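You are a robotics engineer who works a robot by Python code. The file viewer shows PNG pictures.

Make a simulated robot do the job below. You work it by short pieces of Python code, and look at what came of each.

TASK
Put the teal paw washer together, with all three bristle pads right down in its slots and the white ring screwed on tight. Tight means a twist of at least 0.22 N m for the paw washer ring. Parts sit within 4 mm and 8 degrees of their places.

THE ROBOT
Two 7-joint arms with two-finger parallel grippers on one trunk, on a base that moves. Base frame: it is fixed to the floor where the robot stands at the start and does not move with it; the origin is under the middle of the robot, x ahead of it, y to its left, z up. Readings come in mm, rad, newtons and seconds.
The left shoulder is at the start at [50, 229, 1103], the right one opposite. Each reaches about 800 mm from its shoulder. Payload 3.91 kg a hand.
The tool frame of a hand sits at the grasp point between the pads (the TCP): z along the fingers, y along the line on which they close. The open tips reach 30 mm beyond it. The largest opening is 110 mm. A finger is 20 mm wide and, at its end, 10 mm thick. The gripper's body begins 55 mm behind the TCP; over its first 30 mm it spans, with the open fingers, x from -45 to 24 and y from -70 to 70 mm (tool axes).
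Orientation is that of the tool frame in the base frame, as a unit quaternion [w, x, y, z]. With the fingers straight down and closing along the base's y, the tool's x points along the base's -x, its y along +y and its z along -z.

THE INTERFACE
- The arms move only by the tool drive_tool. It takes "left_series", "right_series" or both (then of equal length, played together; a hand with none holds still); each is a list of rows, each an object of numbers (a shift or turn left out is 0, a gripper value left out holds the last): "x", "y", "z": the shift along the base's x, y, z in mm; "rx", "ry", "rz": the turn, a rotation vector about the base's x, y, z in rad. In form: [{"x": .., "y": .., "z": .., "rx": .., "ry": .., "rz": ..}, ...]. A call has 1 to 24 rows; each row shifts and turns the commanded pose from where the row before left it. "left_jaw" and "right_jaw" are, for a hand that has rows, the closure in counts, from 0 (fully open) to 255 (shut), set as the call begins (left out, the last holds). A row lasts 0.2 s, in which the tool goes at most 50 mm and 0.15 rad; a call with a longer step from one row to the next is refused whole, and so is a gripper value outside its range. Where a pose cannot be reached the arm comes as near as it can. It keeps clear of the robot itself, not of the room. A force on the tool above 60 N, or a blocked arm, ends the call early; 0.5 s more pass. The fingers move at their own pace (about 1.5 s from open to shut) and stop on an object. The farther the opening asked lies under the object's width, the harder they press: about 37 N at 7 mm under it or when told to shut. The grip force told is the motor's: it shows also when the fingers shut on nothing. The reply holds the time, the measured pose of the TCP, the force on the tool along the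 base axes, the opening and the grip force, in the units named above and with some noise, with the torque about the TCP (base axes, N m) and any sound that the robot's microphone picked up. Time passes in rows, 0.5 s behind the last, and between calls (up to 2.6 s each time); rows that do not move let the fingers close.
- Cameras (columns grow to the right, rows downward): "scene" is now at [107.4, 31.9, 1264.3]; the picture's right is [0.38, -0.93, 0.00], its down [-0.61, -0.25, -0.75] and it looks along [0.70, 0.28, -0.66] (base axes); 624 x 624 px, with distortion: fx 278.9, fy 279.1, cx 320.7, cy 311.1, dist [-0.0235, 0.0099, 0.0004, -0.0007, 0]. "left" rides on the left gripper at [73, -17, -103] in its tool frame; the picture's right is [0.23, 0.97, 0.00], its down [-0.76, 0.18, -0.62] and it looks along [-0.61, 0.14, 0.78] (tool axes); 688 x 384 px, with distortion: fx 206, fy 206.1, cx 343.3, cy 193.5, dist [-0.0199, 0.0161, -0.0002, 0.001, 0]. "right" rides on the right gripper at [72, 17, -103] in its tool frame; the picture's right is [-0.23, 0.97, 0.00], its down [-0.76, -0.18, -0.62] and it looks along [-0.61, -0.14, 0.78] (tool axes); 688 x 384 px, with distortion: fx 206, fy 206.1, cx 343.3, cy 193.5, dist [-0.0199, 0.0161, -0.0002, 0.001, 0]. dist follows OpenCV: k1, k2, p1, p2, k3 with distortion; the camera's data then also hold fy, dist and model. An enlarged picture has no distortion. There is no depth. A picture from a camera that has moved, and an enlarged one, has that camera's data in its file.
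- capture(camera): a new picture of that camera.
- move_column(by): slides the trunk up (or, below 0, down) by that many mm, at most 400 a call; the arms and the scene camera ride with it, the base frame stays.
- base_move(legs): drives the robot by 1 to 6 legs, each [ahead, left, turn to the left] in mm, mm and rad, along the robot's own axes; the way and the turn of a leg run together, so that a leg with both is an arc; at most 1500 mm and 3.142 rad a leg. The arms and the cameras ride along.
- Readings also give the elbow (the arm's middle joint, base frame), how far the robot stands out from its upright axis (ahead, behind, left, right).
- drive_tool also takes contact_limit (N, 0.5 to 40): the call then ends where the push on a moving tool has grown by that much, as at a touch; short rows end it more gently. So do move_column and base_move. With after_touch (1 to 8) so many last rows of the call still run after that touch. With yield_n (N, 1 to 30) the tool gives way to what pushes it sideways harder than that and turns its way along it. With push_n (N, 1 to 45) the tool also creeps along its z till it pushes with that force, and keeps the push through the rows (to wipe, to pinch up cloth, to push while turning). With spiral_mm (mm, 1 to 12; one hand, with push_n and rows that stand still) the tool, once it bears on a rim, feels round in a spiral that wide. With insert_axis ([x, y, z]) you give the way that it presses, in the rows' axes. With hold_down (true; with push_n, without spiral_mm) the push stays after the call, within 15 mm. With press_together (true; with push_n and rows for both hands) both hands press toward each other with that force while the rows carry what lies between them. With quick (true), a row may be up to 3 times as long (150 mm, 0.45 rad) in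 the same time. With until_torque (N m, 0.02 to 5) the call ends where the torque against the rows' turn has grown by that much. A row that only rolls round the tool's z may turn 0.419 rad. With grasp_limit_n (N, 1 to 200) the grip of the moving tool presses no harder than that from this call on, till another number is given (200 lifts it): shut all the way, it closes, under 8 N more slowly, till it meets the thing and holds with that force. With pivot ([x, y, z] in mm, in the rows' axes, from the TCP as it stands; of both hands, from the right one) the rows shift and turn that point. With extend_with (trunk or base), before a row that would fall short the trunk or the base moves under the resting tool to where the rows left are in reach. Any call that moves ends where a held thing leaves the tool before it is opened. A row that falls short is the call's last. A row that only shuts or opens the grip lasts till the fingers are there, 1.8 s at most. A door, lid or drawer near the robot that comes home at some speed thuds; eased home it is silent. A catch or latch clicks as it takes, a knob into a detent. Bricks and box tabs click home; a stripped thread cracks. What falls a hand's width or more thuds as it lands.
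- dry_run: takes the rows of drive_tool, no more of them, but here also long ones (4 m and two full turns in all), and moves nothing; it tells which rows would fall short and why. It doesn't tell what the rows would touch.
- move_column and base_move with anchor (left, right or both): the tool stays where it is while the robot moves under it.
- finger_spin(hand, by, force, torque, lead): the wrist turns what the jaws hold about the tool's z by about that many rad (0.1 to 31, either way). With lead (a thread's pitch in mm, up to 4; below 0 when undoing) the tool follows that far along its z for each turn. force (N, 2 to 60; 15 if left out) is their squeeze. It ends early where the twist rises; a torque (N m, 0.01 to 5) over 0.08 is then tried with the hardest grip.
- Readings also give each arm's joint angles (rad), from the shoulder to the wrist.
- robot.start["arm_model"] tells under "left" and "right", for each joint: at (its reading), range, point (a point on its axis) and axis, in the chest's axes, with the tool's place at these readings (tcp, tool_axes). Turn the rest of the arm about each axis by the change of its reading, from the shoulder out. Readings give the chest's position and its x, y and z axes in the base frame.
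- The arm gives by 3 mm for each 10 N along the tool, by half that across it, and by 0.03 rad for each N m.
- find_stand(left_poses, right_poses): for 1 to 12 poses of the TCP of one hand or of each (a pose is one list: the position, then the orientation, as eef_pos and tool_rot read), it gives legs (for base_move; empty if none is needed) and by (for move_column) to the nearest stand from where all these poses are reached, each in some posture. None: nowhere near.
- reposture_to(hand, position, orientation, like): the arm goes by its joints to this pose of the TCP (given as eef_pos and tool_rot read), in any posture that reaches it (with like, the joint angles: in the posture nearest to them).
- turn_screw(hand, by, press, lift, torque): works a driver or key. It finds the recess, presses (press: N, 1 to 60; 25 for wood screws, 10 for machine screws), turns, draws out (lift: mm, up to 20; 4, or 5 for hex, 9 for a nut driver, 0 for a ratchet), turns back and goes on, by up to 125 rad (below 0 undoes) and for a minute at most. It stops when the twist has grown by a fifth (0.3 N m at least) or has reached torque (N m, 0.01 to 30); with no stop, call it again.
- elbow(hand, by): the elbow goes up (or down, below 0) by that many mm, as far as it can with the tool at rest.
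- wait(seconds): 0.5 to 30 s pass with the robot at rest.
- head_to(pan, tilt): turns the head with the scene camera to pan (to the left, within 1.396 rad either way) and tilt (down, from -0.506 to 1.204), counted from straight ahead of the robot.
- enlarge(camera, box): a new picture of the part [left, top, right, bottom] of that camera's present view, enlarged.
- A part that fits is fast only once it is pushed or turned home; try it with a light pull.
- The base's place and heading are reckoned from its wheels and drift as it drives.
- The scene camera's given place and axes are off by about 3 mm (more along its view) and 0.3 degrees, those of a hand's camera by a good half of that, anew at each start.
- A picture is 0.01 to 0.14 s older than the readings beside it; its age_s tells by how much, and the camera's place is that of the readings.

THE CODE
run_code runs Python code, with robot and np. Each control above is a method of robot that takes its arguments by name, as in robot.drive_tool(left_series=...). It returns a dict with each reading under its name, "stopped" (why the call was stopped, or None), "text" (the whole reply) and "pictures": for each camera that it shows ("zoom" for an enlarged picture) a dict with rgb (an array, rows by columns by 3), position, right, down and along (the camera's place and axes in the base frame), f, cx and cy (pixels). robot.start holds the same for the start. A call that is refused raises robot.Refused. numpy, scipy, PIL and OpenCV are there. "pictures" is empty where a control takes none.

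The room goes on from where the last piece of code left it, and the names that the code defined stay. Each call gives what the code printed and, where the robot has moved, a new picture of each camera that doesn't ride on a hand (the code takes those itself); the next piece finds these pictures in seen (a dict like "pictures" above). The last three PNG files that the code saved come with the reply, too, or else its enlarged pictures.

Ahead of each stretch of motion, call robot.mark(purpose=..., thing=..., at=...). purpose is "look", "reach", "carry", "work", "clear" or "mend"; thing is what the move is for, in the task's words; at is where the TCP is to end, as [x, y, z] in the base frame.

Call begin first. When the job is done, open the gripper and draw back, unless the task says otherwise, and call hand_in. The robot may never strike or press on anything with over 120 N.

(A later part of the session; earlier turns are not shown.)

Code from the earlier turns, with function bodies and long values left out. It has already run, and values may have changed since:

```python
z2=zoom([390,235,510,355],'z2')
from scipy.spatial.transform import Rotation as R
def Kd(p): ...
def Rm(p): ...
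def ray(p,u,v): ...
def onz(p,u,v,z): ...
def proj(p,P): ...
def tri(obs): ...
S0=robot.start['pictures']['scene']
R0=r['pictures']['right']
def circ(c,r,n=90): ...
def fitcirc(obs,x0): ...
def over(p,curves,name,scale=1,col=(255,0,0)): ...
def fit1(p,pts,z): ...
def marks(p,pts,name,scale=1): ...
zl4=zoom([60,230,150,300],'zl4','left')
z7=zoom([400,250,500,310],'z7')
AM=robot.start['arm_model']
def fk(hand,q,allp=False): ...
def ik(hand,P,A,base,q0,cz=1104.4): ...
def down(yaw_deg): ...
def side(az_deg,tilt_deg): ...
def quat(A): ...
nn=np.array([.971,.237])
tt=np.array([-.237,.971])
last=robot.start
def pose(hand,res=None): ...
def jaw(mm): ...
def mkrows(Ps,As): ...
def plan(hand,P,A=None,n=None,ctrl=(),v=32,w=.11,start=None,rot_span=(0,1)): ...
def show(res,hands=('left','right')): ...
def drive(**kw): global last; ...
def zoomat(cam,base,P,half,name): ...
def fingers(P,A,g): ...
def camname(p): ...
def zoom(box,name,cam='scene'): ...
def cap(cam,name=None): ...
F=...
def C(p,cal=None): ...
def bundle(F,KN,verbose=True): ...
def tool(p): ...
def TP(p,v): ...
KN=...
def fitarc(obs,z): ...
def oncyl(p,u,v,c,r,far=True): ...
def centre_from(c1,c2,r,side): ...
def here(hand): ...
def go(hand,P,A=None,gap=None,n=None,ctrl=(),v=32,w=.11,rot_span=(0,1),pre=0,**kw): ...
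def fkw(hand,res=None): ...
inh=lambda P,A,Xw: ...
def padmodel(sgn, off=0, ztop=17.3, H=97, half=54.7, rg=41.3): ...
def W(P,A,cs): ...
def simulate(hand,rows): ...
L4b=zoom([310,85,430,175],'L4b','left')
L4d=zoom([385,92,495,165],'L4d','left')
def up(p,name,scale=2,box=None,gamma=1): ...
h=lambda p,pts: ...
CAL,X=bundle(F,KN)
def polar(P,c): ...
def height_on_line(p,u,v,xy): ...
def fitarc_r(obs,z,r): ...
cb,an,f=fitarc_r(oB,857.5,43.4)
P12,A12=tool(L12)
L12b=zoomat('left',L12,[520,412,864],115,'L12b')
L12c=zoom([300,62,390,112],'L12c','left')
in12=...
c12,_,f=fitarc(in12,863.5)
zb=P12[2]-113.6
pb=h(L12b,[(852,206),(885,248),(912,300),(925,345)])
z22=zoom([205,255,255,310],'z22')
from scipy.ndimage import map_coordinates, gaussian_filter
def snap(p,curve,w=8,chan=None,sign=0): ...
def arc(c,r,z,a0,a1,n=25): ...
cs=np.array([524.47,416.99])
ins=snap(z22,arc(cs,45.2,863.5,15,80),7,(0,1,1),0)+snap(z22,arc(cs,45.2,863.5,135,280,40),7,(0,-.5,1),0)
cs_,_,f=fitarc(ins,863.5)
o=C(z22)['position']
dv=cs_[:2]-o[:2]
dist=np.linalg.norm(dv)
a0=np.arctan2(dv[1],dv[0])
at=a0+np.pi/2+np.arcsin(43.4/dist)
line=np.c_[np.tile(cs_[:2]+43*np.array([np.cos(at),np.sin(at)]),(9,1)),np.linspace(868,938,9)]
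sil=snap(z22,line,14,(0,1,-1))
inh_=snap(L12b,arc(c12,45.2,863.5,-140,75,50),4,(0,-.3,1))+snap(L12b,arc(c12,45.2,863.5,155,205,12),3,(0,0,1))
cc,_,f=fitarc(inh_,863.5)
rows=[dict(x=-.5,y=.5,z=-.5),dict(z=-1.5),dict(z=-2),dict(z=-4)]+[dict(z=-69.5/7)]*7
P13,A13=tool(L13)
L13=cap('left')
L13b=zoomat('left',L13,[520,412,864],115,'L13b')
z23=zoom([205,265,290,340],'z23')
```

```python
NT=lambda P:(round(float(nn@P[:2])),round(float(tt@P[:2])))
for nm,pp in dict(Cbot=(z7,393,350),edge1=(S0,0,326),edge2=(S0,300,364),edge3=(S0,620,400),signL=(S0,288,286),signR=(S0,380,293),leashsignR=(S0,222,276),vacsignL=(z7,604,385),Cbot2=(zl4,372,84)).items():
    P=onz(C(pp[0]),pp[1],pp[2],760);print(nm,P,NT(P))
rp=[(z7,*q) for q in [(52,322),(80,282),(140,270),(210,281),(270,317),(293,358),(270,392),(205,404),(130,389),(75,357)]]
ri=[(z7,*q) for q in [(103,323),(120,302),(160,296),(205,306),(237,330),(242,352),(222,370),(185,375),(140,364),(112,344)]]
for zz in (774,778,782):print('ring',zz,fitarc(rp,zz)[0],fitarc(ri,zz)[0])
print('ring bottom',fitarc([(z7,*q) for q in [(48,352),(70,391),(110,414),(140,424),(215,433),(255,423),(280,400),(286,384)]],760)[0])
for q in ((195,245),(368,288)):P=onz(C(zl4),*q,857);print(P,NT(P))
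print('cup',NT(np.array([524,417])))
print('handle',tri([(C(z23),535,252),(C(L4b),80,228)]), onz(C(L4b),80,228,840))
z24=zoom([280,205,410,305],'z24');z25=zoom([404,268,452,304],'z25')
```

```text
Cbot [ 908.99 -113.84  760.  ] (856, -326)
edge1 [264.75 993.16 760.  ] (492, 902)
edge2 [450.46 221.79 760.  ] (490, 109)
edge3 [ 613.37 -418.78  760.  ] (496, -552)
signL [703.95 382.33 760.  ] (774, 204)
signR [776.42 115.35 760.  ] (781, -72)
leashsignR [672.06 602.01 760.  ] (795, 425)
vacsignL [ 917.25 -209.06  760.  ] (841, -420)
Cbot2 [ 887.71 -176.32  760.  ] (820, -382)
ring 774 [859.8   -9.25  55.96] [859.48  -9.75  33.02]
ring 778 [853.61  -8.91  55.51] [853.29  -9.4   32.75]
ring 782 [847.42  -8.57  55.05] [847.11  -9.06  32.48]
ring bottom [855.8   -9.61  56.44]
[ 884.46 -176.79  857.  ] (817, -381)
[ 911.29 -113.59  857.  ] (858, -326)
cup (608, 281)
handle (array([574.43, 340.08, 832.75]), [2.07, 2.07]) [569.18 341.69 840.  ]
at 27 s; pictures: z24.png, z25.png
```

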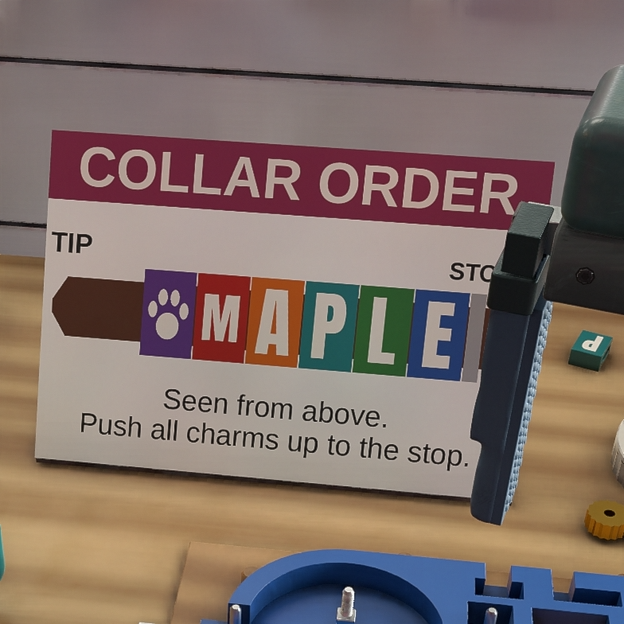

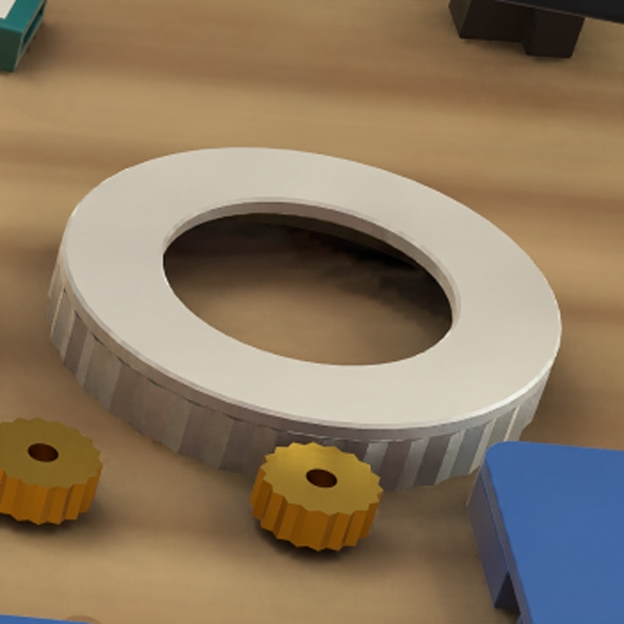

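```python
B0=np.array([3.3,-.6,-.002]);B1=np.array([*(265*nn+70*tt),.34]);print(B1)
def pre(P,A):
    Rz=R.from_euler('z',B0[2]-B1[2]).as_matrix();return Rz@(np.array(P)-[B1[0],B1[1],0])+[B0[0],B0[1],0],Rz@A
for az in (-40,-50,-60):
    Ah=side(az,12);cup=np.array([524,417,810])
    Pp,Ap=pre(cup-190*Ah[:,2],Ah);Ph,_=pre(cup-12*Ah[:,2],Ah)
    r1=plan('left',Pp,Ap,ctrl=[[485,440,950],[400,420,950]],start=here('left'),rot_span=(.1,1),w=.125)
    r2=plan('left',Ph,Ap,start=(Pp,Ap),n=4)
    print(az,Pp,Ph,len(r1),robot.dry_run(left_series=r1+r2)['text'])
    q=np.array(last['left_joint angles'])
    for i,(P,A) in enumerate(simulate('left',r1+r2)):
        q,e,el=ik('left',P,A,B0,q)
        if i in (0,len(r1)//2,len(r1),len(r1)+4): print('  ',q,round(e,1),el)
q=np.array(AM['right']['at'])
for nm,P,A in (('C',[917,-132,875],down(5)),('Cin',[545,453,985],down(60)),('Cin',[545,453,895],down(60)),('ring',[855,-9,794],down(60)),('ringon',[524,417,885],down(160))):
    q,e,el=ik('right',P,A,B1,q);print(nm,q,round(e,1),el,NT(el))
```

```text
[240.72 130.78   0.34]
-40 [272.1  334.33 849.5 ] [360.22 184.17 812.49] 16 every row is in reach
   [-0.84  2.3   0.3   1.46  2.2  -1.02  1.16] 0.0 [ 224.23  455.67 1229.94]
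   [-0.05  1.84 -0.3   1.8   2.46 -1.05  1.28] 0.0 [  77.29  528.38 1181.33]
   [ 1.83  2.06 -2.49  2.    2.86 -0.91  1.03] 0.0 [ -73.08  507.38 1053.95]
   [ 1.89  1.66 -2.57  2.29  2.86 -0.28  1.23] 87.6 [  42.58  538.01 1082.74]
-50 [301.37 348.23 849.5 ] [362.07 185.05 812.49] 16 every row is in reach
   [-0.84  2.3   0.3   1.46  2.2  -1.02  1.16] 0.0 [ 224.23  455.67 1229.94]
   [-0.34  1.76  0.07  1.69  2.38 -1.21  1.3 ] 0.0 [  93.54  532.24 1154.97]
   [ 1.98  1.89 -2.57  1.83  2.86 -1.08  1.07] 4.8 [ -20.31  525.78 1054.06]
   [ 1.9   1.59 -2.57  2.22  2.86 -0.43  1.2 ] 87.0 [  63.51  538.47 1089.78]
-60 [332.6  356.84 849.5 ] [364.04 185.59 812.49] 15 every row is in reach
   [-0.84  2.3   0.3   1.46  2.2  -1.02  1.16] 0.0 [ 224.23  455.67 1229.94]
   [-0.6   1.91  0.25  1.57  2.46 -1.25  1.17] 0.0 [ 131.68  518.54 1183.18]
   [-0.53  1.3   0.07  1.61  2.76 -1.3   1.16] 0.0 [  30.34  527.34 1023.51]
   [-0.05  1.   -0.41  1.85  2.36 -0.9   1.45] 0.0 [ 64.48 485.08 929.86]
C [ 1.44  0.93 -1.48  0.97 -1.63  1.52 -1.28] 0.0 [ 631.52 -224.93 1080.81] (560, -368)
Cin [ 1.76 -0.4  -1.56  0.99 -1.39  1.61 -0.88] 0.3 [ 574.43  153.89 1158.03] (594, 13)
Cin [ 1.6  -0.4  -1.69  1.02 -1.48  1.48 -0.87] 0.0 [ 579.38  155.5  1111.41] (599, 14)
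ring [ 1.48  0.84 -1.82  1.31 -1.55  1.25 -1.81] 0.0 [ 644.05 -200.91 1079.15] (578, -348)
ringon [ 1.6  -0.29 -1.69  1.29 -1.51  1.45 -2.45] 0.0 [ 603.84  129.17 1109.28] (617, -18)
at 27 s; pictures: scene
```

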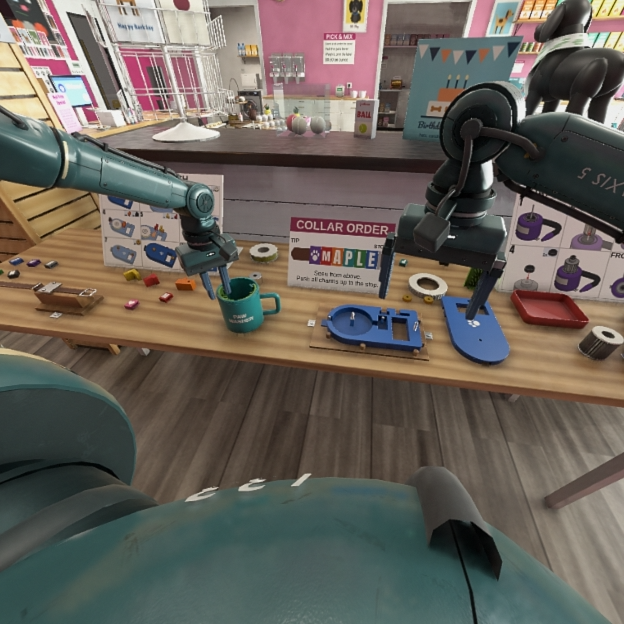

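```python
for n_,t_,ph in ((265,70,.1),(265,85,.15),(260,85,.22),(255,90,.28)):
    B1=np.array([*(n_*nn+t_*tt),.24+ph]);print('STAND',B1)
    way=[([917,-132,940],5),([917,-132,875],5),([900,-125,1010],10),([700,50,1020],30),([545,453,1020],60),([545,453,895],60),([545,453,950],60),([700,0,950],60),([855,-9,880],60),([855,-9,793],60),([700,0,950],110),([524,417,920],160),([524,417,885],160),([524,417,885],40),([524,417,885],-80),([524,417,885],-140)]
    P,A=here('right');Ps=[P];As=[A]
    for P,y in way:
        P,A=pre(P,down(y));Ps.append(P);As.append(A)
    print(robot.dry_run(right_series=mkrows(Ps,As))['text'])
    q=np.array(AM['right']['at'])
    for i in (1,4,5,12):
        q,e,el=ik('right',way[i][0],down(way[i][1]),B1,q);print(' ',i,q,round(e,1),el,NT(el))
    Ah=side(-55,12);Pp,Ap=pre(cup-190*Ah[:,2],Ah);Ph,_=pre(cup-12*Ah[:,2],Ah)
    r1=plan('left',Pp,Ap,ctrl=[[485,440,950],[400,420,950]],start=here('left'),rot_span=(.1,1),w=.125)
    r2=plan('left',Ph,Ap,start=(Pp,Ap),n=4);print(Pp,robot.dry_run(left_series=r1+r2)['text'])
```

```text
STAND [240.72 130.78   0.34]
every row is in reach
  1 [ 1.44  0.93 -1.48  0.97 -1.63  1.52 -1.28] 0.0 [ 631.52 -224.93 1080.81] (560, -368)
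  4 [ 1.87 -0.4  -1.57  0.96 -1.28  1.63 -0.91] 2.2 [ 567.98  151.61 1185.35] (587, 13)
  5 [ 1.6  -0.4  -1.69  1.02 -1.47  1.48 -0.87] 0.0 [ 579.38  155.5  1111.54] (599, 14)
  12 [ 1.59 -0.28 -1.69  1.29 -1.52  1.46 -2.45] 0.0 [ 604.03  128.98 1107.08] (617, -18)
[316.79 353.22 849.5 ] every row is in reach
STAND [237.17 145.34   0.39]
every row is in reach
  1 [ 1.44  1.03 -1.48  1.   -1.62  1.51 -1.3 ] 0.0 [ 629.39 -217.71 1082.83] (560, -361)
  4 [ 1.75 -0.29 -1.42  1.1  -1.46  1.74 -0.81] 0.0 [ 594.38  160.94 1158.52] (615, 15)
  5 [ 1.54 -0.27 -1.59  1.17 -1.6   1.54 -0.79] 0.0 [ 603.07  158.14 1093.54] (623, 11)
  12 [ 1.53 -0.17 -1.63  1.41 -1.6   1.52 -2.39] 0.0 [ 622.64  133.5  1091.84] (636, -18)
[331.81 322.29 849.5 ] every row is in reach
STAND [232.31 144.16   0.46]
every row is in reach
  1 [ 1.43  1.15 -1.49  1.05 -1.6   1.5  -1.29] 0.0 [ 630.33 -220.14 1085.8 ] (560, -363)
  4 [ 1.75 -0.19 -1.44  1.18 -1.45  1.73 -0.77] 0.0 [ 607.95  163.23 1160.41] (629, 14)
  5 [ 1.54 -0.18 -1.6   1.24 -1.59  1.54 -0.74] 0.0 [ 616.31  161.13 1095.74] (637, 10)
  12 [ 1.54 -0.08 -1.63  1.47 -1.59  1.51 -2.35] 0.0 [ 634.04  137.86 1093.94] (648, -16)
[358.46 297.42 849.5 ] left hand would fall short: row 13, 14, 15, 16, 17, 18, 19 (row 13: joint 1, 5 at its end (1 is at the shoulder); short by 13.0 mm and 0.087 rad; another posture of the arm reaches the last pose; with extend_with the robot looks for a place from which the rows are in reach)
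STAND [226.27 147.82   0.52]
every row is in reach
  1 [ 1.43  1.24 -1.5   1.07 -1.58  1.49 -1.31] 0.0 [ 629.17 -215.45 1088.94] (560, -358)
  4 [ 1.76 -0.09 -1.46  1.26 -1.42  1.72 -0.72] 0.0 [ 620.58  165.83 1163.  ] (642, 14)
  5 [ 1.56 -0.08 -1.62  1.32 -1.58  1.53 -0.7 ] 0.0 [ 628.65  164.56 1098.77] (649, 11)
  12 [ 1.55  0.01 -1.64  1.54 -1.59  1.5  -2.31] 0.0 [ 644.34  142.35 1096.76] (659, -14)
[379.1  269.39 849.5 ] left hand would fall short: row 12, 13, 14, 15, 16, 17, 18, 19 (row 12: joint 1, 5 at its end (1 is at the shoulder); short by 5.0 mm and 0.035 rad; another posture of the arm reaches the last pose; with extend_with the robot looks for a place from which the rows are in reach)
at 27 s; pictures: scene
```

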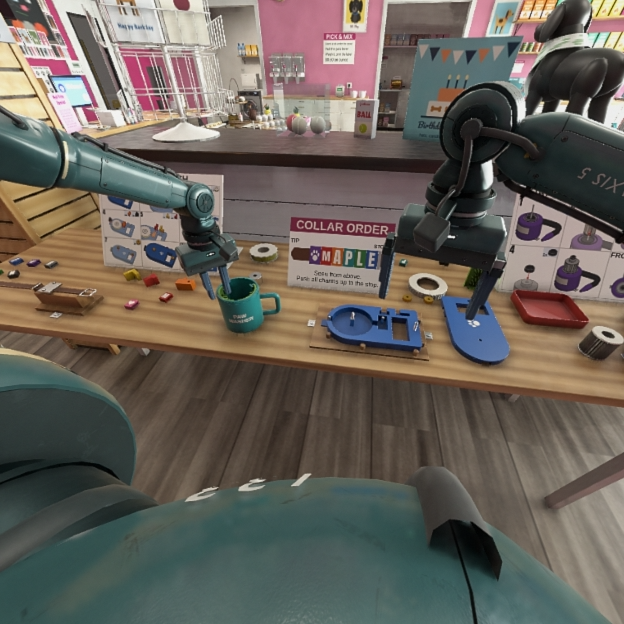

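```python
B1=np.array([*(265*nn+88*tt),.37]);AZ=-47
Ah=side(AZ,12);Pp,Ap=pre(cup-190*Ah[:,2],Ah);Ph,_=pre(cup-12*Ah[:,2],Ah)
r1=plan('left',Pp,Ap,ctrl=[[485,440,950],[390,410,960]],start=here('left'),rot_span=(.08,1),w=.125)
r2=plan('left',Ph,Ap,start=(Pp,Ap),n=4);t=robot.dry_run(left_series=r1+r2)['text'];print(Pp,t)
def handpts(g):
    pts=[[x,s*(g/2+y),z] for x in (-10,10) for s in (-1,1) for y in (0,15) for z in (30,0,-30,-55)]
    return np.array(pts+[[x,y,z] for x in (-50,30) for y in (-70,0,70) for z in (-55,-85,-130)],float)
def cupclear(Q):
    dr=np.linalg.norm(Q[:,:2]-[524,417],axis=1)-50;dz=Q[:,2]-864
    return np.hypot(np.maximum(dr,0),np.maximum(dz,0)).min()
for i,(P,A) in enumerate(simulate('left',r1)):
    Q=P+handpts(min(110,26+15*i))@A.T;print(i,P,round(cupclear(Q)),round(Q[:,2].min()))
for s in np.linspace(0,1,6):
    b=B0+(B1-B0)*s;Rz=R.from_euler('z',b[2]-B0[2]).as_matrix()
    Q=(Pp+handpts(110)@Ap.T-[B0[0],B0[1],0])@Rz.T+[b[0],b[1],0];print('ride',round(cupclear(Q)))
assert 'every row' in t
robot.mark(purpose='clear',thing='paw washer',at=[float(v) for v in Pp])
drive(left_series=r1,left_jaw=0)
print(last['left_joint angles'],last['left_elbow'],last['stands out'],last['chest position'])
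L14=cap('left','L14')
```

```text
[300.18 317.94 849.5 ] every row is in reach
0 [488.11 438.75 895.22] 1 865
1 [486.54 438.63 904.72] 11 875
2 [477.07 435.87 921.06] 27 890
3 [461.73 430.03 930.96] 38 897
4 [444.51 422.35 934.81] 44 898
5 [427.3  413.68 934.42] 46 895
6 [410.7  404.43 931.08] 47 890
7 [394.88 394.81 925.61] 47 884
8 [379.89 384.94 918.51] 52 878
9 [365.71 374.88 910.13] 60 871
10 [352.28 364.7  900.72] 70 864
11 [339.57 354.41 890.45] 79 857
12 [327.55 344.05 879.46] 90 850
13 [316.16 333.64 867.86] 103 836
14 [305.37 323.18 855.74] 118 820
15 [300.18 317.94 849.5 ] 125 812
ride 125
ride 83
ride 55
ride 56
ride 81
ride 114
t 30.9 stopped None
left [301.3 318.1 849.9] yaw -158.49 z [ 358. -911. -204.] F [0.9, 0.1, -0.4] T [0.03, -0.01, -0.02] gap 109.9 grip 0.1
  > left joints allow a turn about the tool's z of: [4.887, -1.92]
[-0.639, 0.778, 0.476, 1.913, 2.265, -1.262, 1.571] [-63.6, 452.2, 919.8] [487.0, 295.0, 540.0, 335.0] [0.4, 0.4, 1102.6]
at 31 s; pictures: scene, L14.png
```

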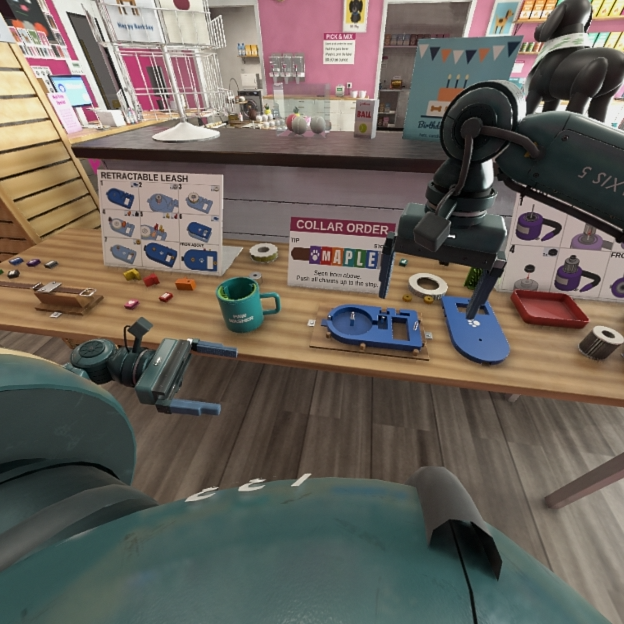

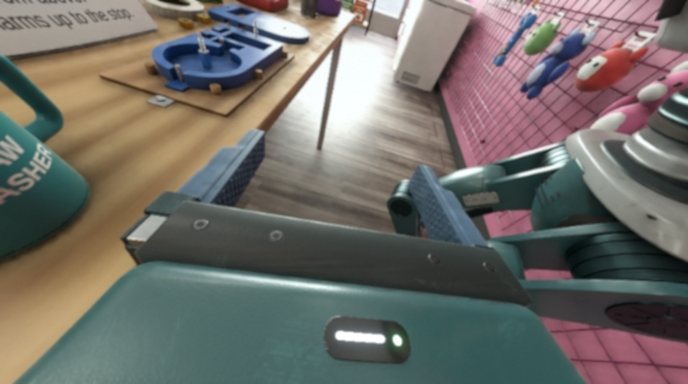

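```python
def ony(p,u,v,y):
    o,r_=ray(C(p),u,v);return o+r_*(y-o[1])/r_[1]
for nm,(u,v) in dict(knee=(389,200),kneetop=(402,180),link=(470,168),waist=(567,145),waist2=(532,205),mid=(490,240),neck=(655,115)).items():
    print(nm,[ony(L14,u,v,y) for y in (-80,0,80)])
zoom([370,100,688,300],'L14b','left');z26=zoom([205,265,290,340],'z26')
```

```text
knee [array([207.92, -80.  , 460.38]), array([221.27,   0.  , 540.56]), array([234.62,  80.  , 620.74])]
kneetop [array([209.01, -80.  , 556.28]), array([222.18,   0.  , 620.52]), array([235.35,  80.  , 684.77])]
link [array([ 91.35, -80.  , 677.29]), array([124.07,   0.  , 721.43]), array([156.8 ,  80.  , 765.56])]
waist [array([ -9.05, -80.  , 799.31]), array([ 40.36,   0.  , 823.17]), array([ 89.76,  80.  , 847.03])]
waist2 [array([-77.44, -80.  , 657.04]), array([-16.67,   0.  , 704.54]), array([ 44.1 ,  80.  , 752.04])]
mid [array([-102.08,  -80.  ,  497.15]), array([-37.22,   0.  , 571.22]), array([ 27.65,  80.  , 645.29])]
neck [array([-50.59, -80.  , 875.9 ]), array([  5.72,  -0.  , 887.03]), array([ 62.03,  80.  , 898.16])]
at 31 s; pictures: L14b.png, z26.png
```

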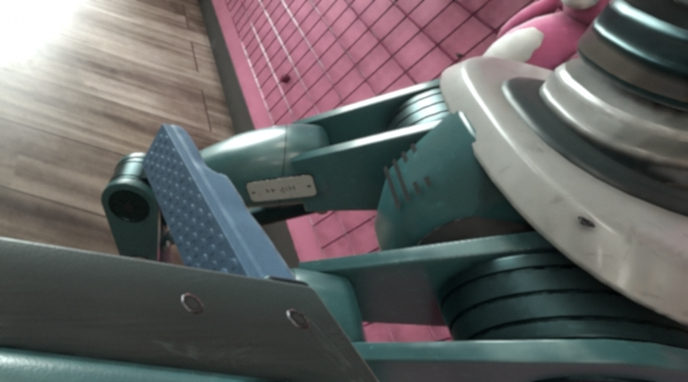

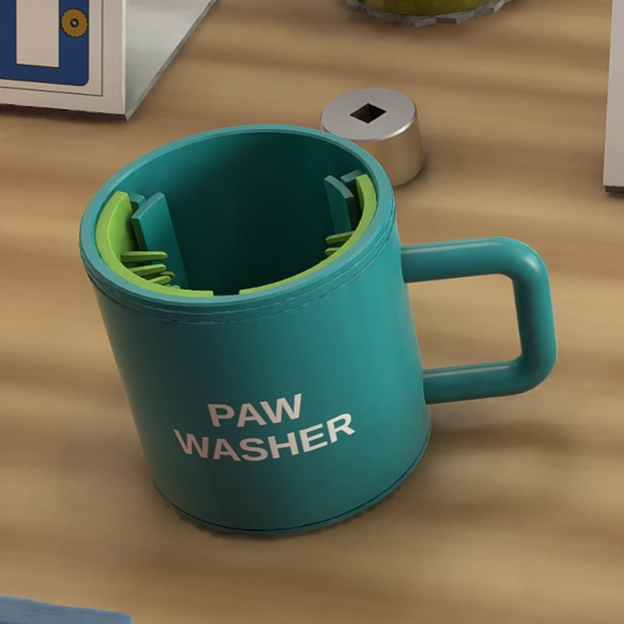

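```python
b=np.array(last['robot x, y, heading']);d=R.from_euler('z',-b[2]).as_matrix()[:2,:2]@(B1[:2]-b[:2]);th=B1[2]-b[2]
M=np.array([[np.sin(th),-(1-np.cos(th))],[1-np.cos(th),np.sin(th)]])/th;al=np.linalg.solve(M,d);print(b,al,th)
robot.mark(purpose='reach',thing='bristle pad',at=[917,-132,875])
last=robot.base_move(legs=[[float(al[0]),float(al[1]),float(th)]]);show(last);print(last['robot x, y, heading'],B1,last['chest position'])
R1=cap('right','R1');L15=cap('left','L15')
```

```text
[ 3.3 -0.6 -0. ] [257.94 104.28] 0.372
t 33.0 stopped None
left [391.9 555.8 849.5] yaw -137.0 z [ 667. -716. -205.] F [0.0, 0.1, -0.4] T [0.02, 0.0, 0.03] gap 109.9 grip 0.1
right [ 637.   316.9 1037.3] yaw 111.56 z [   -2.    -2. -1000.] F [-0.5, 0.1, -0.5] T [0.02, -0.01, -0.01] gap 110.3 grip 0.0
[227.3, 146.2, 0.374] [236.46 148.25   0.37] [227.7, 148.5, 1102.6]
at 33 s; pictures: scene, R1.png, L15.png
```

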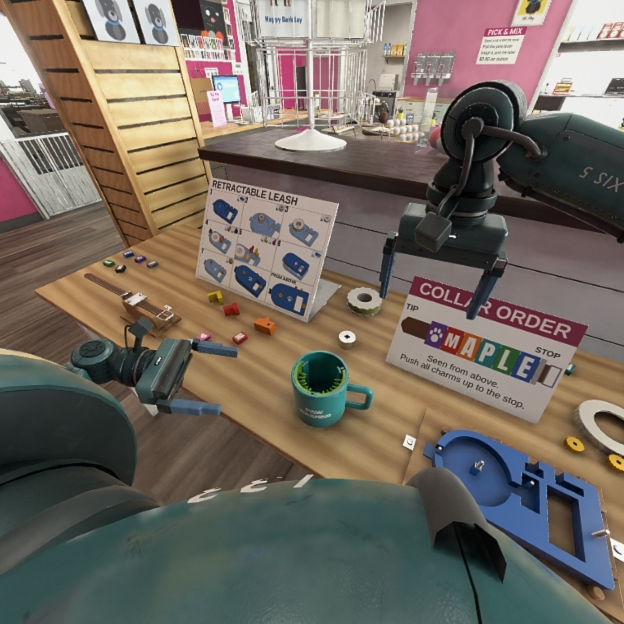

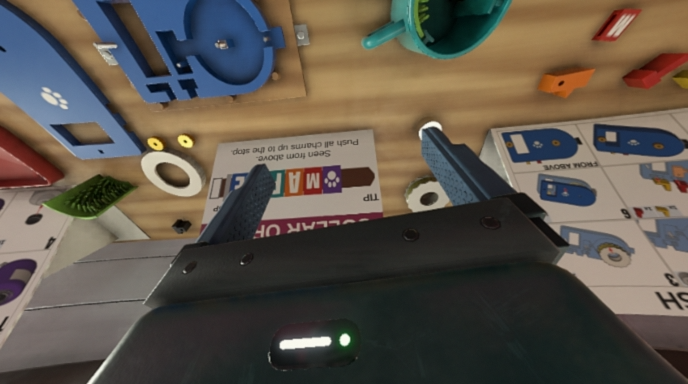

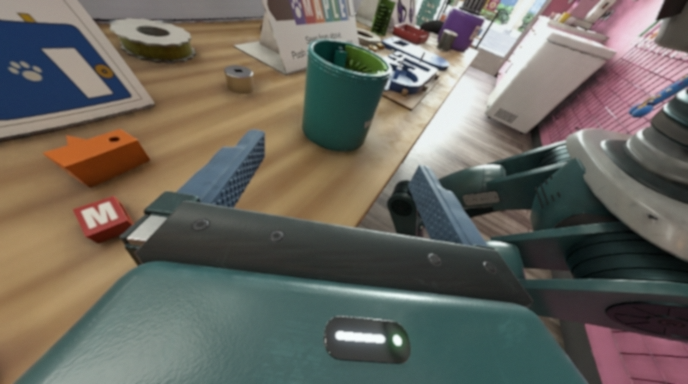

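```python
S2=cap('scene');z27=zoom([283,342,378,432],'z27');R1a=zoom([30,135,220,240],'R1a','right');R1b=zoom([225,110,470,215],'R1b','right')
```

```text
at 33 s; pictures: z27.png, R1a.png, R1b.png
```

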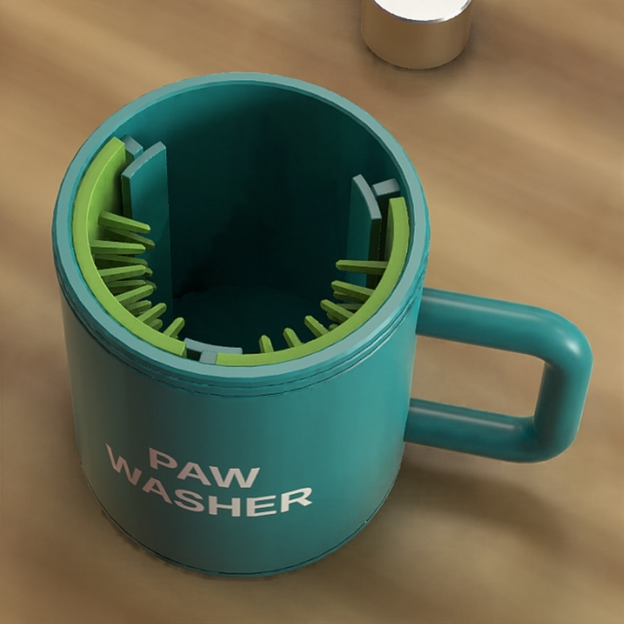

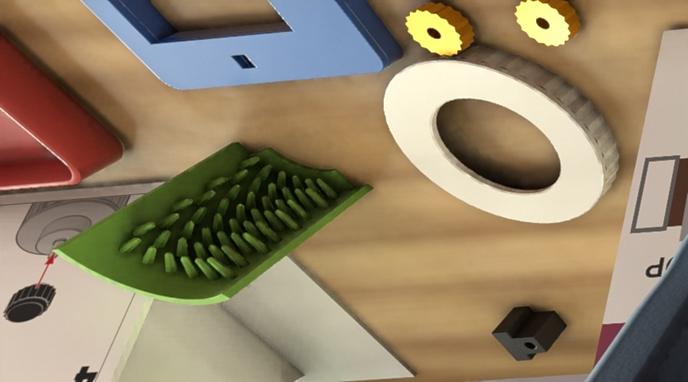

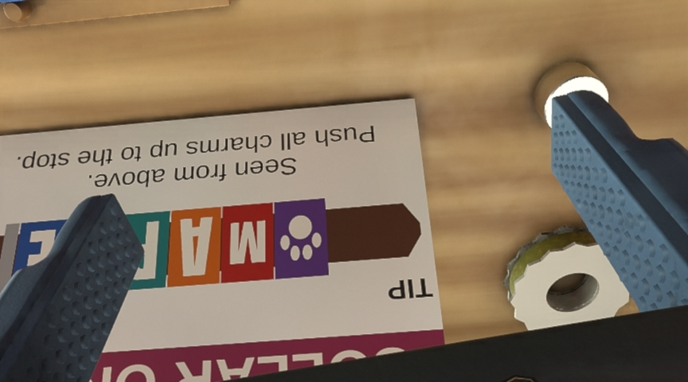

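```python
R1c=zoom([355,0,525,70],'R1c','right');L15a=zoom([285,28,410,100],'L15a','left');z28=zoom([544,385,624,480],'z28')
```

```text
at 33 s; pictures: R1c.png, L15a.png, z28.png
```

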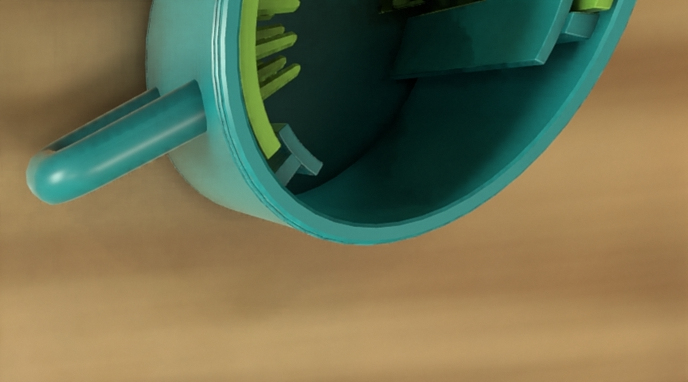

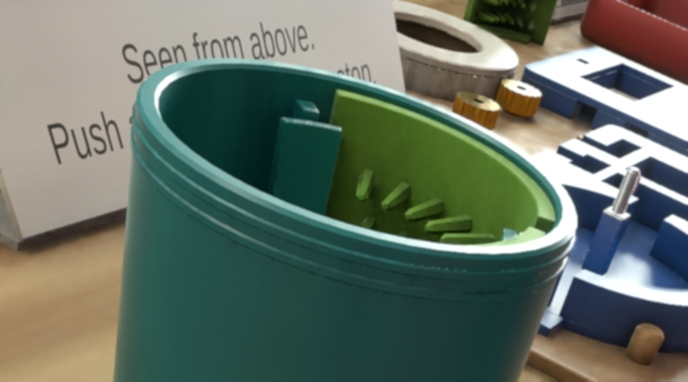

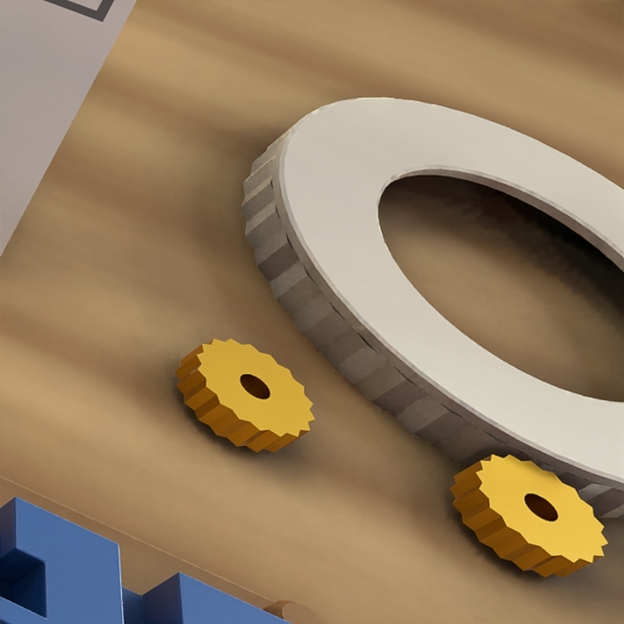

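```python
F.update({'n_nut1':[(z28,255,386),(R1a,543,24),(L15a,478,101)],'n_nut2':[(z28,541,507),(R1a,436,33),(L15a,521,88)],
'n_Ai':[(z27,389,198),(R1c,281,146),(L15a,334,92)],'n_Ao':[(z27,407,197),(R1c,268,159)],
'n_fr':[(z27,353,178),(R1c,322,164),(L15a,279,120)],'n_fl':[(z27,166,145),(R1c,536,59)],
'n_sign':[(R1b,414,98),(L15a,20,240),(S2,387,361)],'n_orange':[(S2,266,323),(R1,560,83),(L15,113,140)],'n_tab':[(S2,410,442),(R1,302,35)]})
g=55.15+.7
KN+=[(R1b,113,194,TP(R1,[10,-g,30])),(R1b,144,258,TP(R1,[-10,-g,30])),(R1b,553,96,TP(R1,[10,g,30])),(R1b,553,170,TP(R1,[-10,g,30])),(z2,390,436,TP(R0,[10,-g,30]))]
CALold=CAL;CAL,X=bundle(F,KN)
print('cup',fitarc([(z27,*q) for q in [(53,230),(75,158),(130,103),(235,72),(330,93),(400,150),(429,230),(400,312),(320,366),(235,378),(150,360),(80,302)]],863.5)[0])
print('ring',fitarc([(R1a,*q) for q in [(384,100),(400,71),(445,61),(520,82),(578,128),(603,185),(585,213),(545,223),(470,205),(410,158)]],777)[0])
for nm,(u,v,zz) in dict(Ctr=(55,250,857),Ctl=(222,303,857),Cbr=(238,141,760),Cbl=(373,187,760),sign=(167,180,760)).items():P=onz(C(R1a),u,v,zz);print(nm,P,NT(P))
```

```text
{'scene': array([ 0.13,  4.02, -7.02,  0.12, -0.37, -0.08, -0.  ,  0.68, -1.01]), 'left': array([-0.37, -1.86,  0.55,  0.05,  0.07,  0.16,  0.37, -1.75, -0.37]), 'right': array([ 1.07,  0.28,  2.65, -0.08, -0.02, -0.29, -0.33,  0.21,  0.38])} rms 0.6086961287975989
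A_tno [409.04 622.1  856.43] [1.1, 1.9, 0.8, 1.4]
A_tni [412.2  622.74 857.68] [0.4, 1.7, 0.3, 1.6]
A_tfo [475.22 595.1  856.71] [2.1, 0.1, 1.5]
A_tfi [473.15 598.15 857.14] [1.3, 0.4, 1.1]
A_bno [409.12 622.27 760.1 ] [1.5, 0.7, 0.6, 1.4]
B_tno [491.03 516.51 856.85] [0.5, 0.8, 0.8, 0.2]
B_tni [494.29 515.24 856.76] [0.5, 1.2, 1.0, 0.5]
B_bno [491.68 517.54 759.06] [0.5, 0.9, 0.6, 0.4]
B_tfo [561.65 533.02 855.82] [0.4, 0.2]
orange [583.16 647.69 783.62] [0.2, 0.6, 0.6]
tab [580.63 246.42 760.96] [1.0, 1.4, 0.8, 0.8]
hub [684.31 480.18 783.94] [0.0, 0.0]
heart [455.9  741.44 770.7 ] [0.1, 0.2, 0.9, 0.5]
fl1 [515.37 452.04 855.36] [0.3, 0.3, 0.3]
fl2 [530.35 452.92 855.07] [0.8, 0.4, 0.6]
nr1 [498.29 390.45 854.95] [0.9, 0.9]
nr2 [490.26 403.08 854.93] [0.5, 0.5, 0.1]
n_nut1 [770.34  31.1  771.54] [0.3, 0.5, 0.9]
n_nut2 [784.39 -27.37 771.17] [0.4, 0.3, 0.8]
n_Ai [555.48 392.34 861.89] [0.4, 0.3, 0.2]
n_Ao [558.74 389.74 861.7 ] [0.8, 0.6]
n_fr [557.53 406.92 855.67] [0.5, 0.1, 0.3]
n_fl [529.31 452.17 855.95] [0.1, 0.0]
n_sign [699.27 380.03 764.15] [0.7, 0.4, 1.3]
n_orange [580.58 646.09 785.37] [2.4, 0.7, 0.3]
n_tab [577.64 246.97 762.44] [0.3, 0.3]
[1.1, 0.5, 0.3, 0.7, 0.6, 0.1, 0.4, 0.3, 1.7, 0.5, 1.0, 1.0]
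cup [522.72 416.52  49.4 ]
ring [853.05 -17.16  55.86]
Ctr [ 885.48 -188.08  857.  ] (815, -392)
Ctl [ 914.89 -127.79  857.  ] (858, -341)
Cbr [ 882.75 -184.74  760.  ] (813, -389)
Cbl [ 908.39 -120.71  760.  ] (853, -333)
sign [ 920.75 -245.7   760.  ] (836, -457)
at 33 s; pictures: none, as the robot has not moved
```

```python
robot.mark(purpose='reach',thing='bristle pad',at=[917,-138,875])
rows=plan('right',[897,-105,965],down(7),ctrl=[[720,30,1045],[850,-80,1010]],start=here('right'),w=.125,v=36)
t=robot.dry_run(right_series=rows)['text'];print(len(rows),t);assert 'every row' in t
drive(right_series=rows,right_jaw=jaw(26));print(last['right_joint angles'],last['right_elbow'],last['chest position'])
R2=cap('right','R2');g2r=last['right_finger_gap'];print(tool(R2)[0])
R2a=zoomat('right',R2,[900,-150,830],75,'R2a')
```

```text
16 every row is in reach
t 36.8 stopped None
right [ 896.6 -104.3  964.1] yaw 6.97 z [    0.    -6. -1000.] F [-0.1, 0.3, 0.4] T [-0.01, -0.01, 0.04] gap 26.3 grip 0.1
  > right joints allow a turn about the tool's z of: [4.189, -1.745]
[1.707, 1.014, -1.621, 1.08, -1.543, 1.665, -1.251] [616.7, -212.6, 1130.5] [228.0, 148.7, 1102.6]
[ 896.83 -105.25  965.45]
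at 37 s; pictures: scene, R2.png, R2a.png
```

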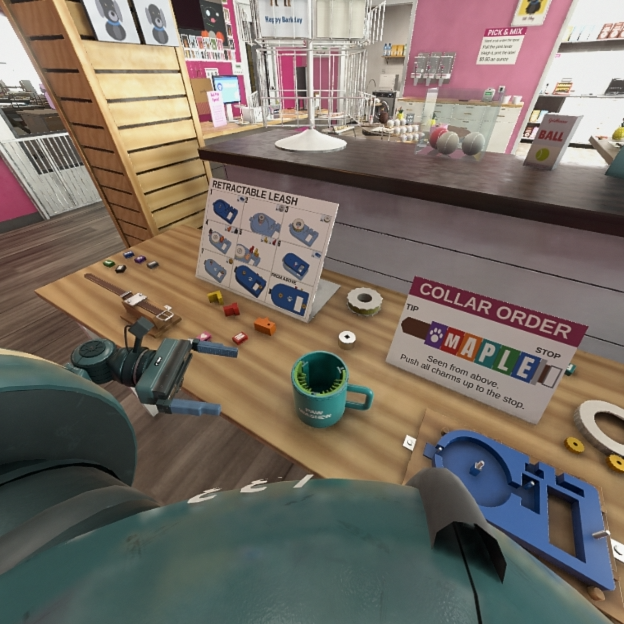

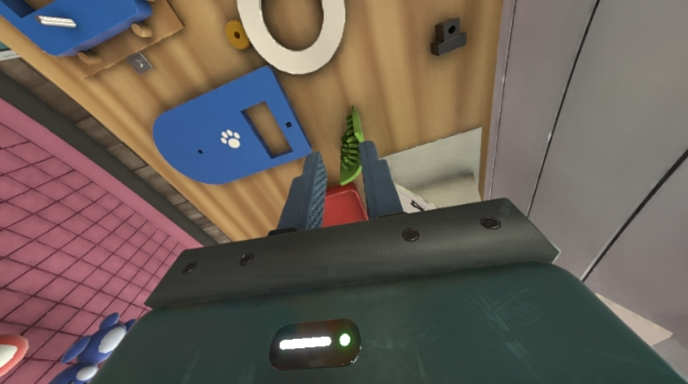

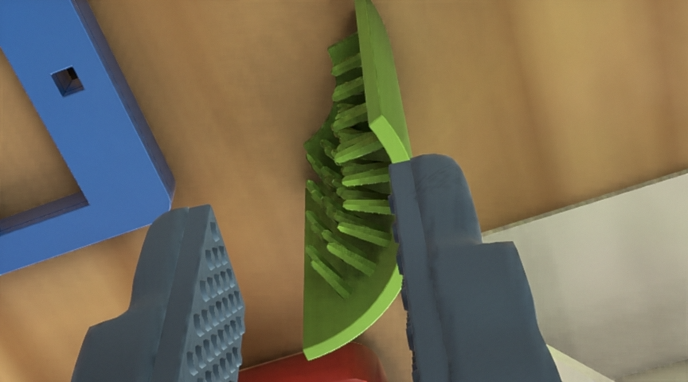

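```python
R2b=zoom([290,98,500,215],'R2b','right');R2c=zoom([215,0,365,84],'R2c','right');R2d=zoom([560,260,688,384],'R2d','right')
```

```text
at 37 s; pictures: R2b.png, R2c.png, R2d.png
```

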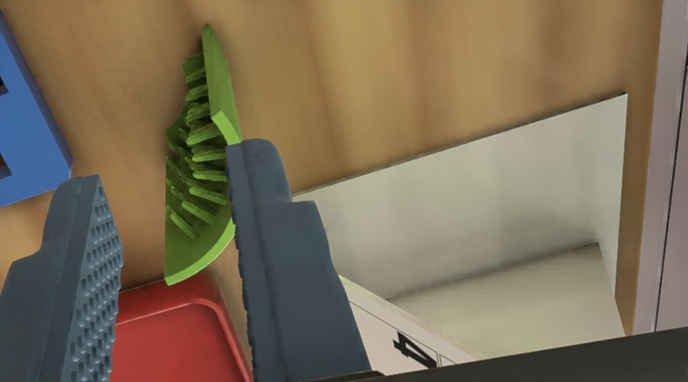

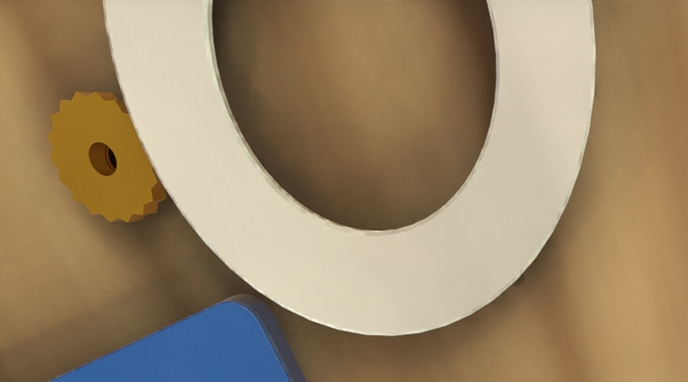

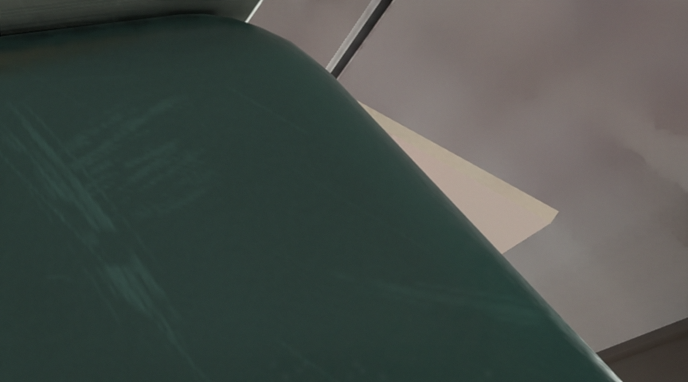

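```python
g=g2r/2+.7
KN+=[(R2a,210,205,TP(R2,[10,-g,30])),(R2a,245,308,TP(R2,[-10,-g,30])),(R2a,390,164,TP(R2,[10,g,30]))]
F['n_nut2'].append((R2c,103,159))
F.update({'C_tli':[(R1a,228,296),(R2a,369,124)],'C_tlo':[(R1a,220,303),(R2a,382,113)],'C_tri':[(R1a,60,248),(R2a,303,349)],'C_tro':[(R1a,53,252),(R2a,309,361)],
'C_blo':[(R1a,373,187),(R2b,208,23)],'plate':[(R1a,415,376),(R2b,626,94)],'black':[(R1a,530,345),(R2,451,30)]})
CAL,X=bundle(F,KN,False);print(CAL)
for k in ('C_tli','C_tlo','C_tri','C_tro','C_blo','plate','black','n_nut2','n_Ai'):print(k,X[k],NT(X[k]),tri([(C(p),u,v) for p,u,v in F[k]])[1])
print([np.round(proj(C(p),Xk)[0]-[u,v],1) for p,u,v,Xk in KN])
P=onz(C(R2b),295,195,761);print('plate edge',NT(P))
tS=NT(X['plate'])[1]
def ont(p,u,v,t):
    o,r_=ray(C(p),u,v);return o+r_*(t-tt@o[:2])/(tt@r_[:2])
for o_ in ((R2b,340,276),(R2b,470,352),(R2d,558,212)):P=ont(*o_,tS);print('sign edge',NT(P),P[2])
cC=centre_from(X['C_tlo'],X['C_tro'],43.5,1);print(cC)
oC=[(R2a,382,113),(R2a,397,135),(R2a,409,158),(R2a,399,293),(R2a,375,322),(R2a,345,344),(R2a,309,361)]
print(fitarc_r(oC,857,43.5))
ro=[(R2c,*q) for q in [(103,3),(118,80),(160,180),(230,268),(300,317),(390,336),(470,314),(540,250),(585,150),(595,40)]]
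rin=[(R2c,*q) for q in [(212,3),(222,80),(255,155),(310,210),(375,231),(435,213),(475,165),(496,80),(489,5)]]
for zz in (775,778,781):print(zz,fitarc(ro,zz)[0],fitarc(rin,zz-1)[0],fitarc([(R1a,*q) for q in [(384,100),(400,71),(445,61),(520,82),(578,128),(603,185),(585,213),(545,223),(470,205),(410,158)]],zz)[0])
```

```text
{'scene': array([ 1.18,  4.57, -6.65,  0.01, -0.21, -0.  ,  0.14,  0.27, -1.17]), 'left': array([-0.06, -1.85,  0.6 ,  0.05,  0.1 ,  0.25,  0.2 , -1.42, -0.39]), 'right': array([ 0.75,  0.02,  2.25, -0.05, -0.13, -0.23,  0.2 ,  0.09, -0.04])}
C_tli [ 908.48 -119.45  856.9 ] (854, -331) [1.01, 1.01]
C_tlo [ 910.43 -115.92  862.96] (857, -328) [1.33, 1.33]
C_tri [ 885.29 -182.17  856.57] (816, -387) [0.08, 0.08]
C_tro [ 886.74 -184.94  858.23] (817, -390) [0.15, 0.15]
C_blo [ 910.98 -118.33  759.35] (857, -331) [0.39, 0.39]
plate [1101.11 -169.57  761.8 ] (1029, -426) [0.03, 0.03]
black [1020.54  -45.87  785.03] (980, -286) [0.0, 0.0]
n_nut2 [785.32 -25.02 771.64] (757, -210) [0.31, 0.76, 1.2, 0.29]
n_Ai [556.11 392.39 861.85] (633, 249) [0.2, 0.2, 0.11]
[array([-3.6,  2.6]), array([ 2.2, -0.1]), array([1. , 0.1]), array([-0.7,  2.1]), array([3. , 0.9]), array([ 0.3, -0.4]), array([ 0.5, -1.9]), array([-0.8, -0.4]), array([ 1.1, -3.8]), array([0.5, 0.6]), array([0.3, 1.6]), array([3.4, 2.6]), array([ 0.6, -1.3]), array([1.7, 2.7]), array([-1. ,  0.4])]
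plate edge (873, -425)
sign edge (881, -426) 834.9850068935618
sign edge (914, -426) 895.5216248822583
sign edge (989, -426) 1023.0274252667866
(array([ 876.18, -142.74]), np.float64(-18.945284084248424), np.float64(72.97202318277002))
(array([ 875.78, -143.47]), array([ 36.09, -75.8 ]), array([ 0.31, -0.02, -0.1 , -0.14, -0.09, -0.1 ,  0.37]))
775 [852.92 -13.69  56.43] [853.38 -13.76  32.89] [856.1  -16.74  56.02]
778 [853.46 -13.88  55.85] [853.91 -13.96  32.56] [853.7  -14.08  55.56]
781 [853.99 -14.07  55.27] [854.43 -14.15  32.22] [851.3  -11.43  55.1 ]
at 37 s; pictures: none, as the robot has not moved
```

```python
rows=plan('right',[915.1,-157.1,875.5],down(-19.5),ctrl=[[915,-157,950],[915.1,-157.1,935]],start=here('right'),v=18,w=.125,rot_span=(0,.65))
for P,A in simulate('right',rows):print(P,round(np.degrees(np.arctan2(A[1,1],A[0,1])),1))
t=robot.dry_run(right_series=rows+[{'z':140}])['text'];print(len(rows),t);assert 'every row' in t
drive(right_series=rows)
R3=cap('right','R3');P,A=tool(R3);print(P,np.round(A[:,2]*1000))
R3a=zoom([230,70,480,215],'R3a','right')
over(C(R3a),W(P,A,padmodel(-1,ztop=P[2]-857.5,rg=41.5,half=55))+fingers(P,A,last['right_finger_gap']+1.4),'o1',2)
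```

```text
[ 896.83 -105.25  965.45] 7.1
[ 899.55 -112.99  963.01] 4.2
[ 904.87 -128.13  957.06] -1.7
[ 909.73 -141.93  948.27] -7.5
[ 913.14 -151.61  934.75] -13.4
[ 914.59 -155.68  918.25] -19.2
[ 915.01 -156.87  901.18] -19.5
[ 915.1  -157.09  884.06] -19.5
[ 915.1 -157.1  875.5] -19.5
8 every row is in reach
t 39.4 stopped None
right [ 913.5 -158.1  874.8] yaw -19.38 z [   -1.     4. -1000.] F [-0.5, 0.4, -0.8] T [0.02, 0.0, 0.0] gap 26.3 grip 0.0
  > right joints allow a turn about the tool's z of: [3.84, -1.92]
[ 913.66 -158.9   873.86] [    2.     6. -1000.]
at 39 s; pictures: scene, R3.png, R3a.png, o1.png
```

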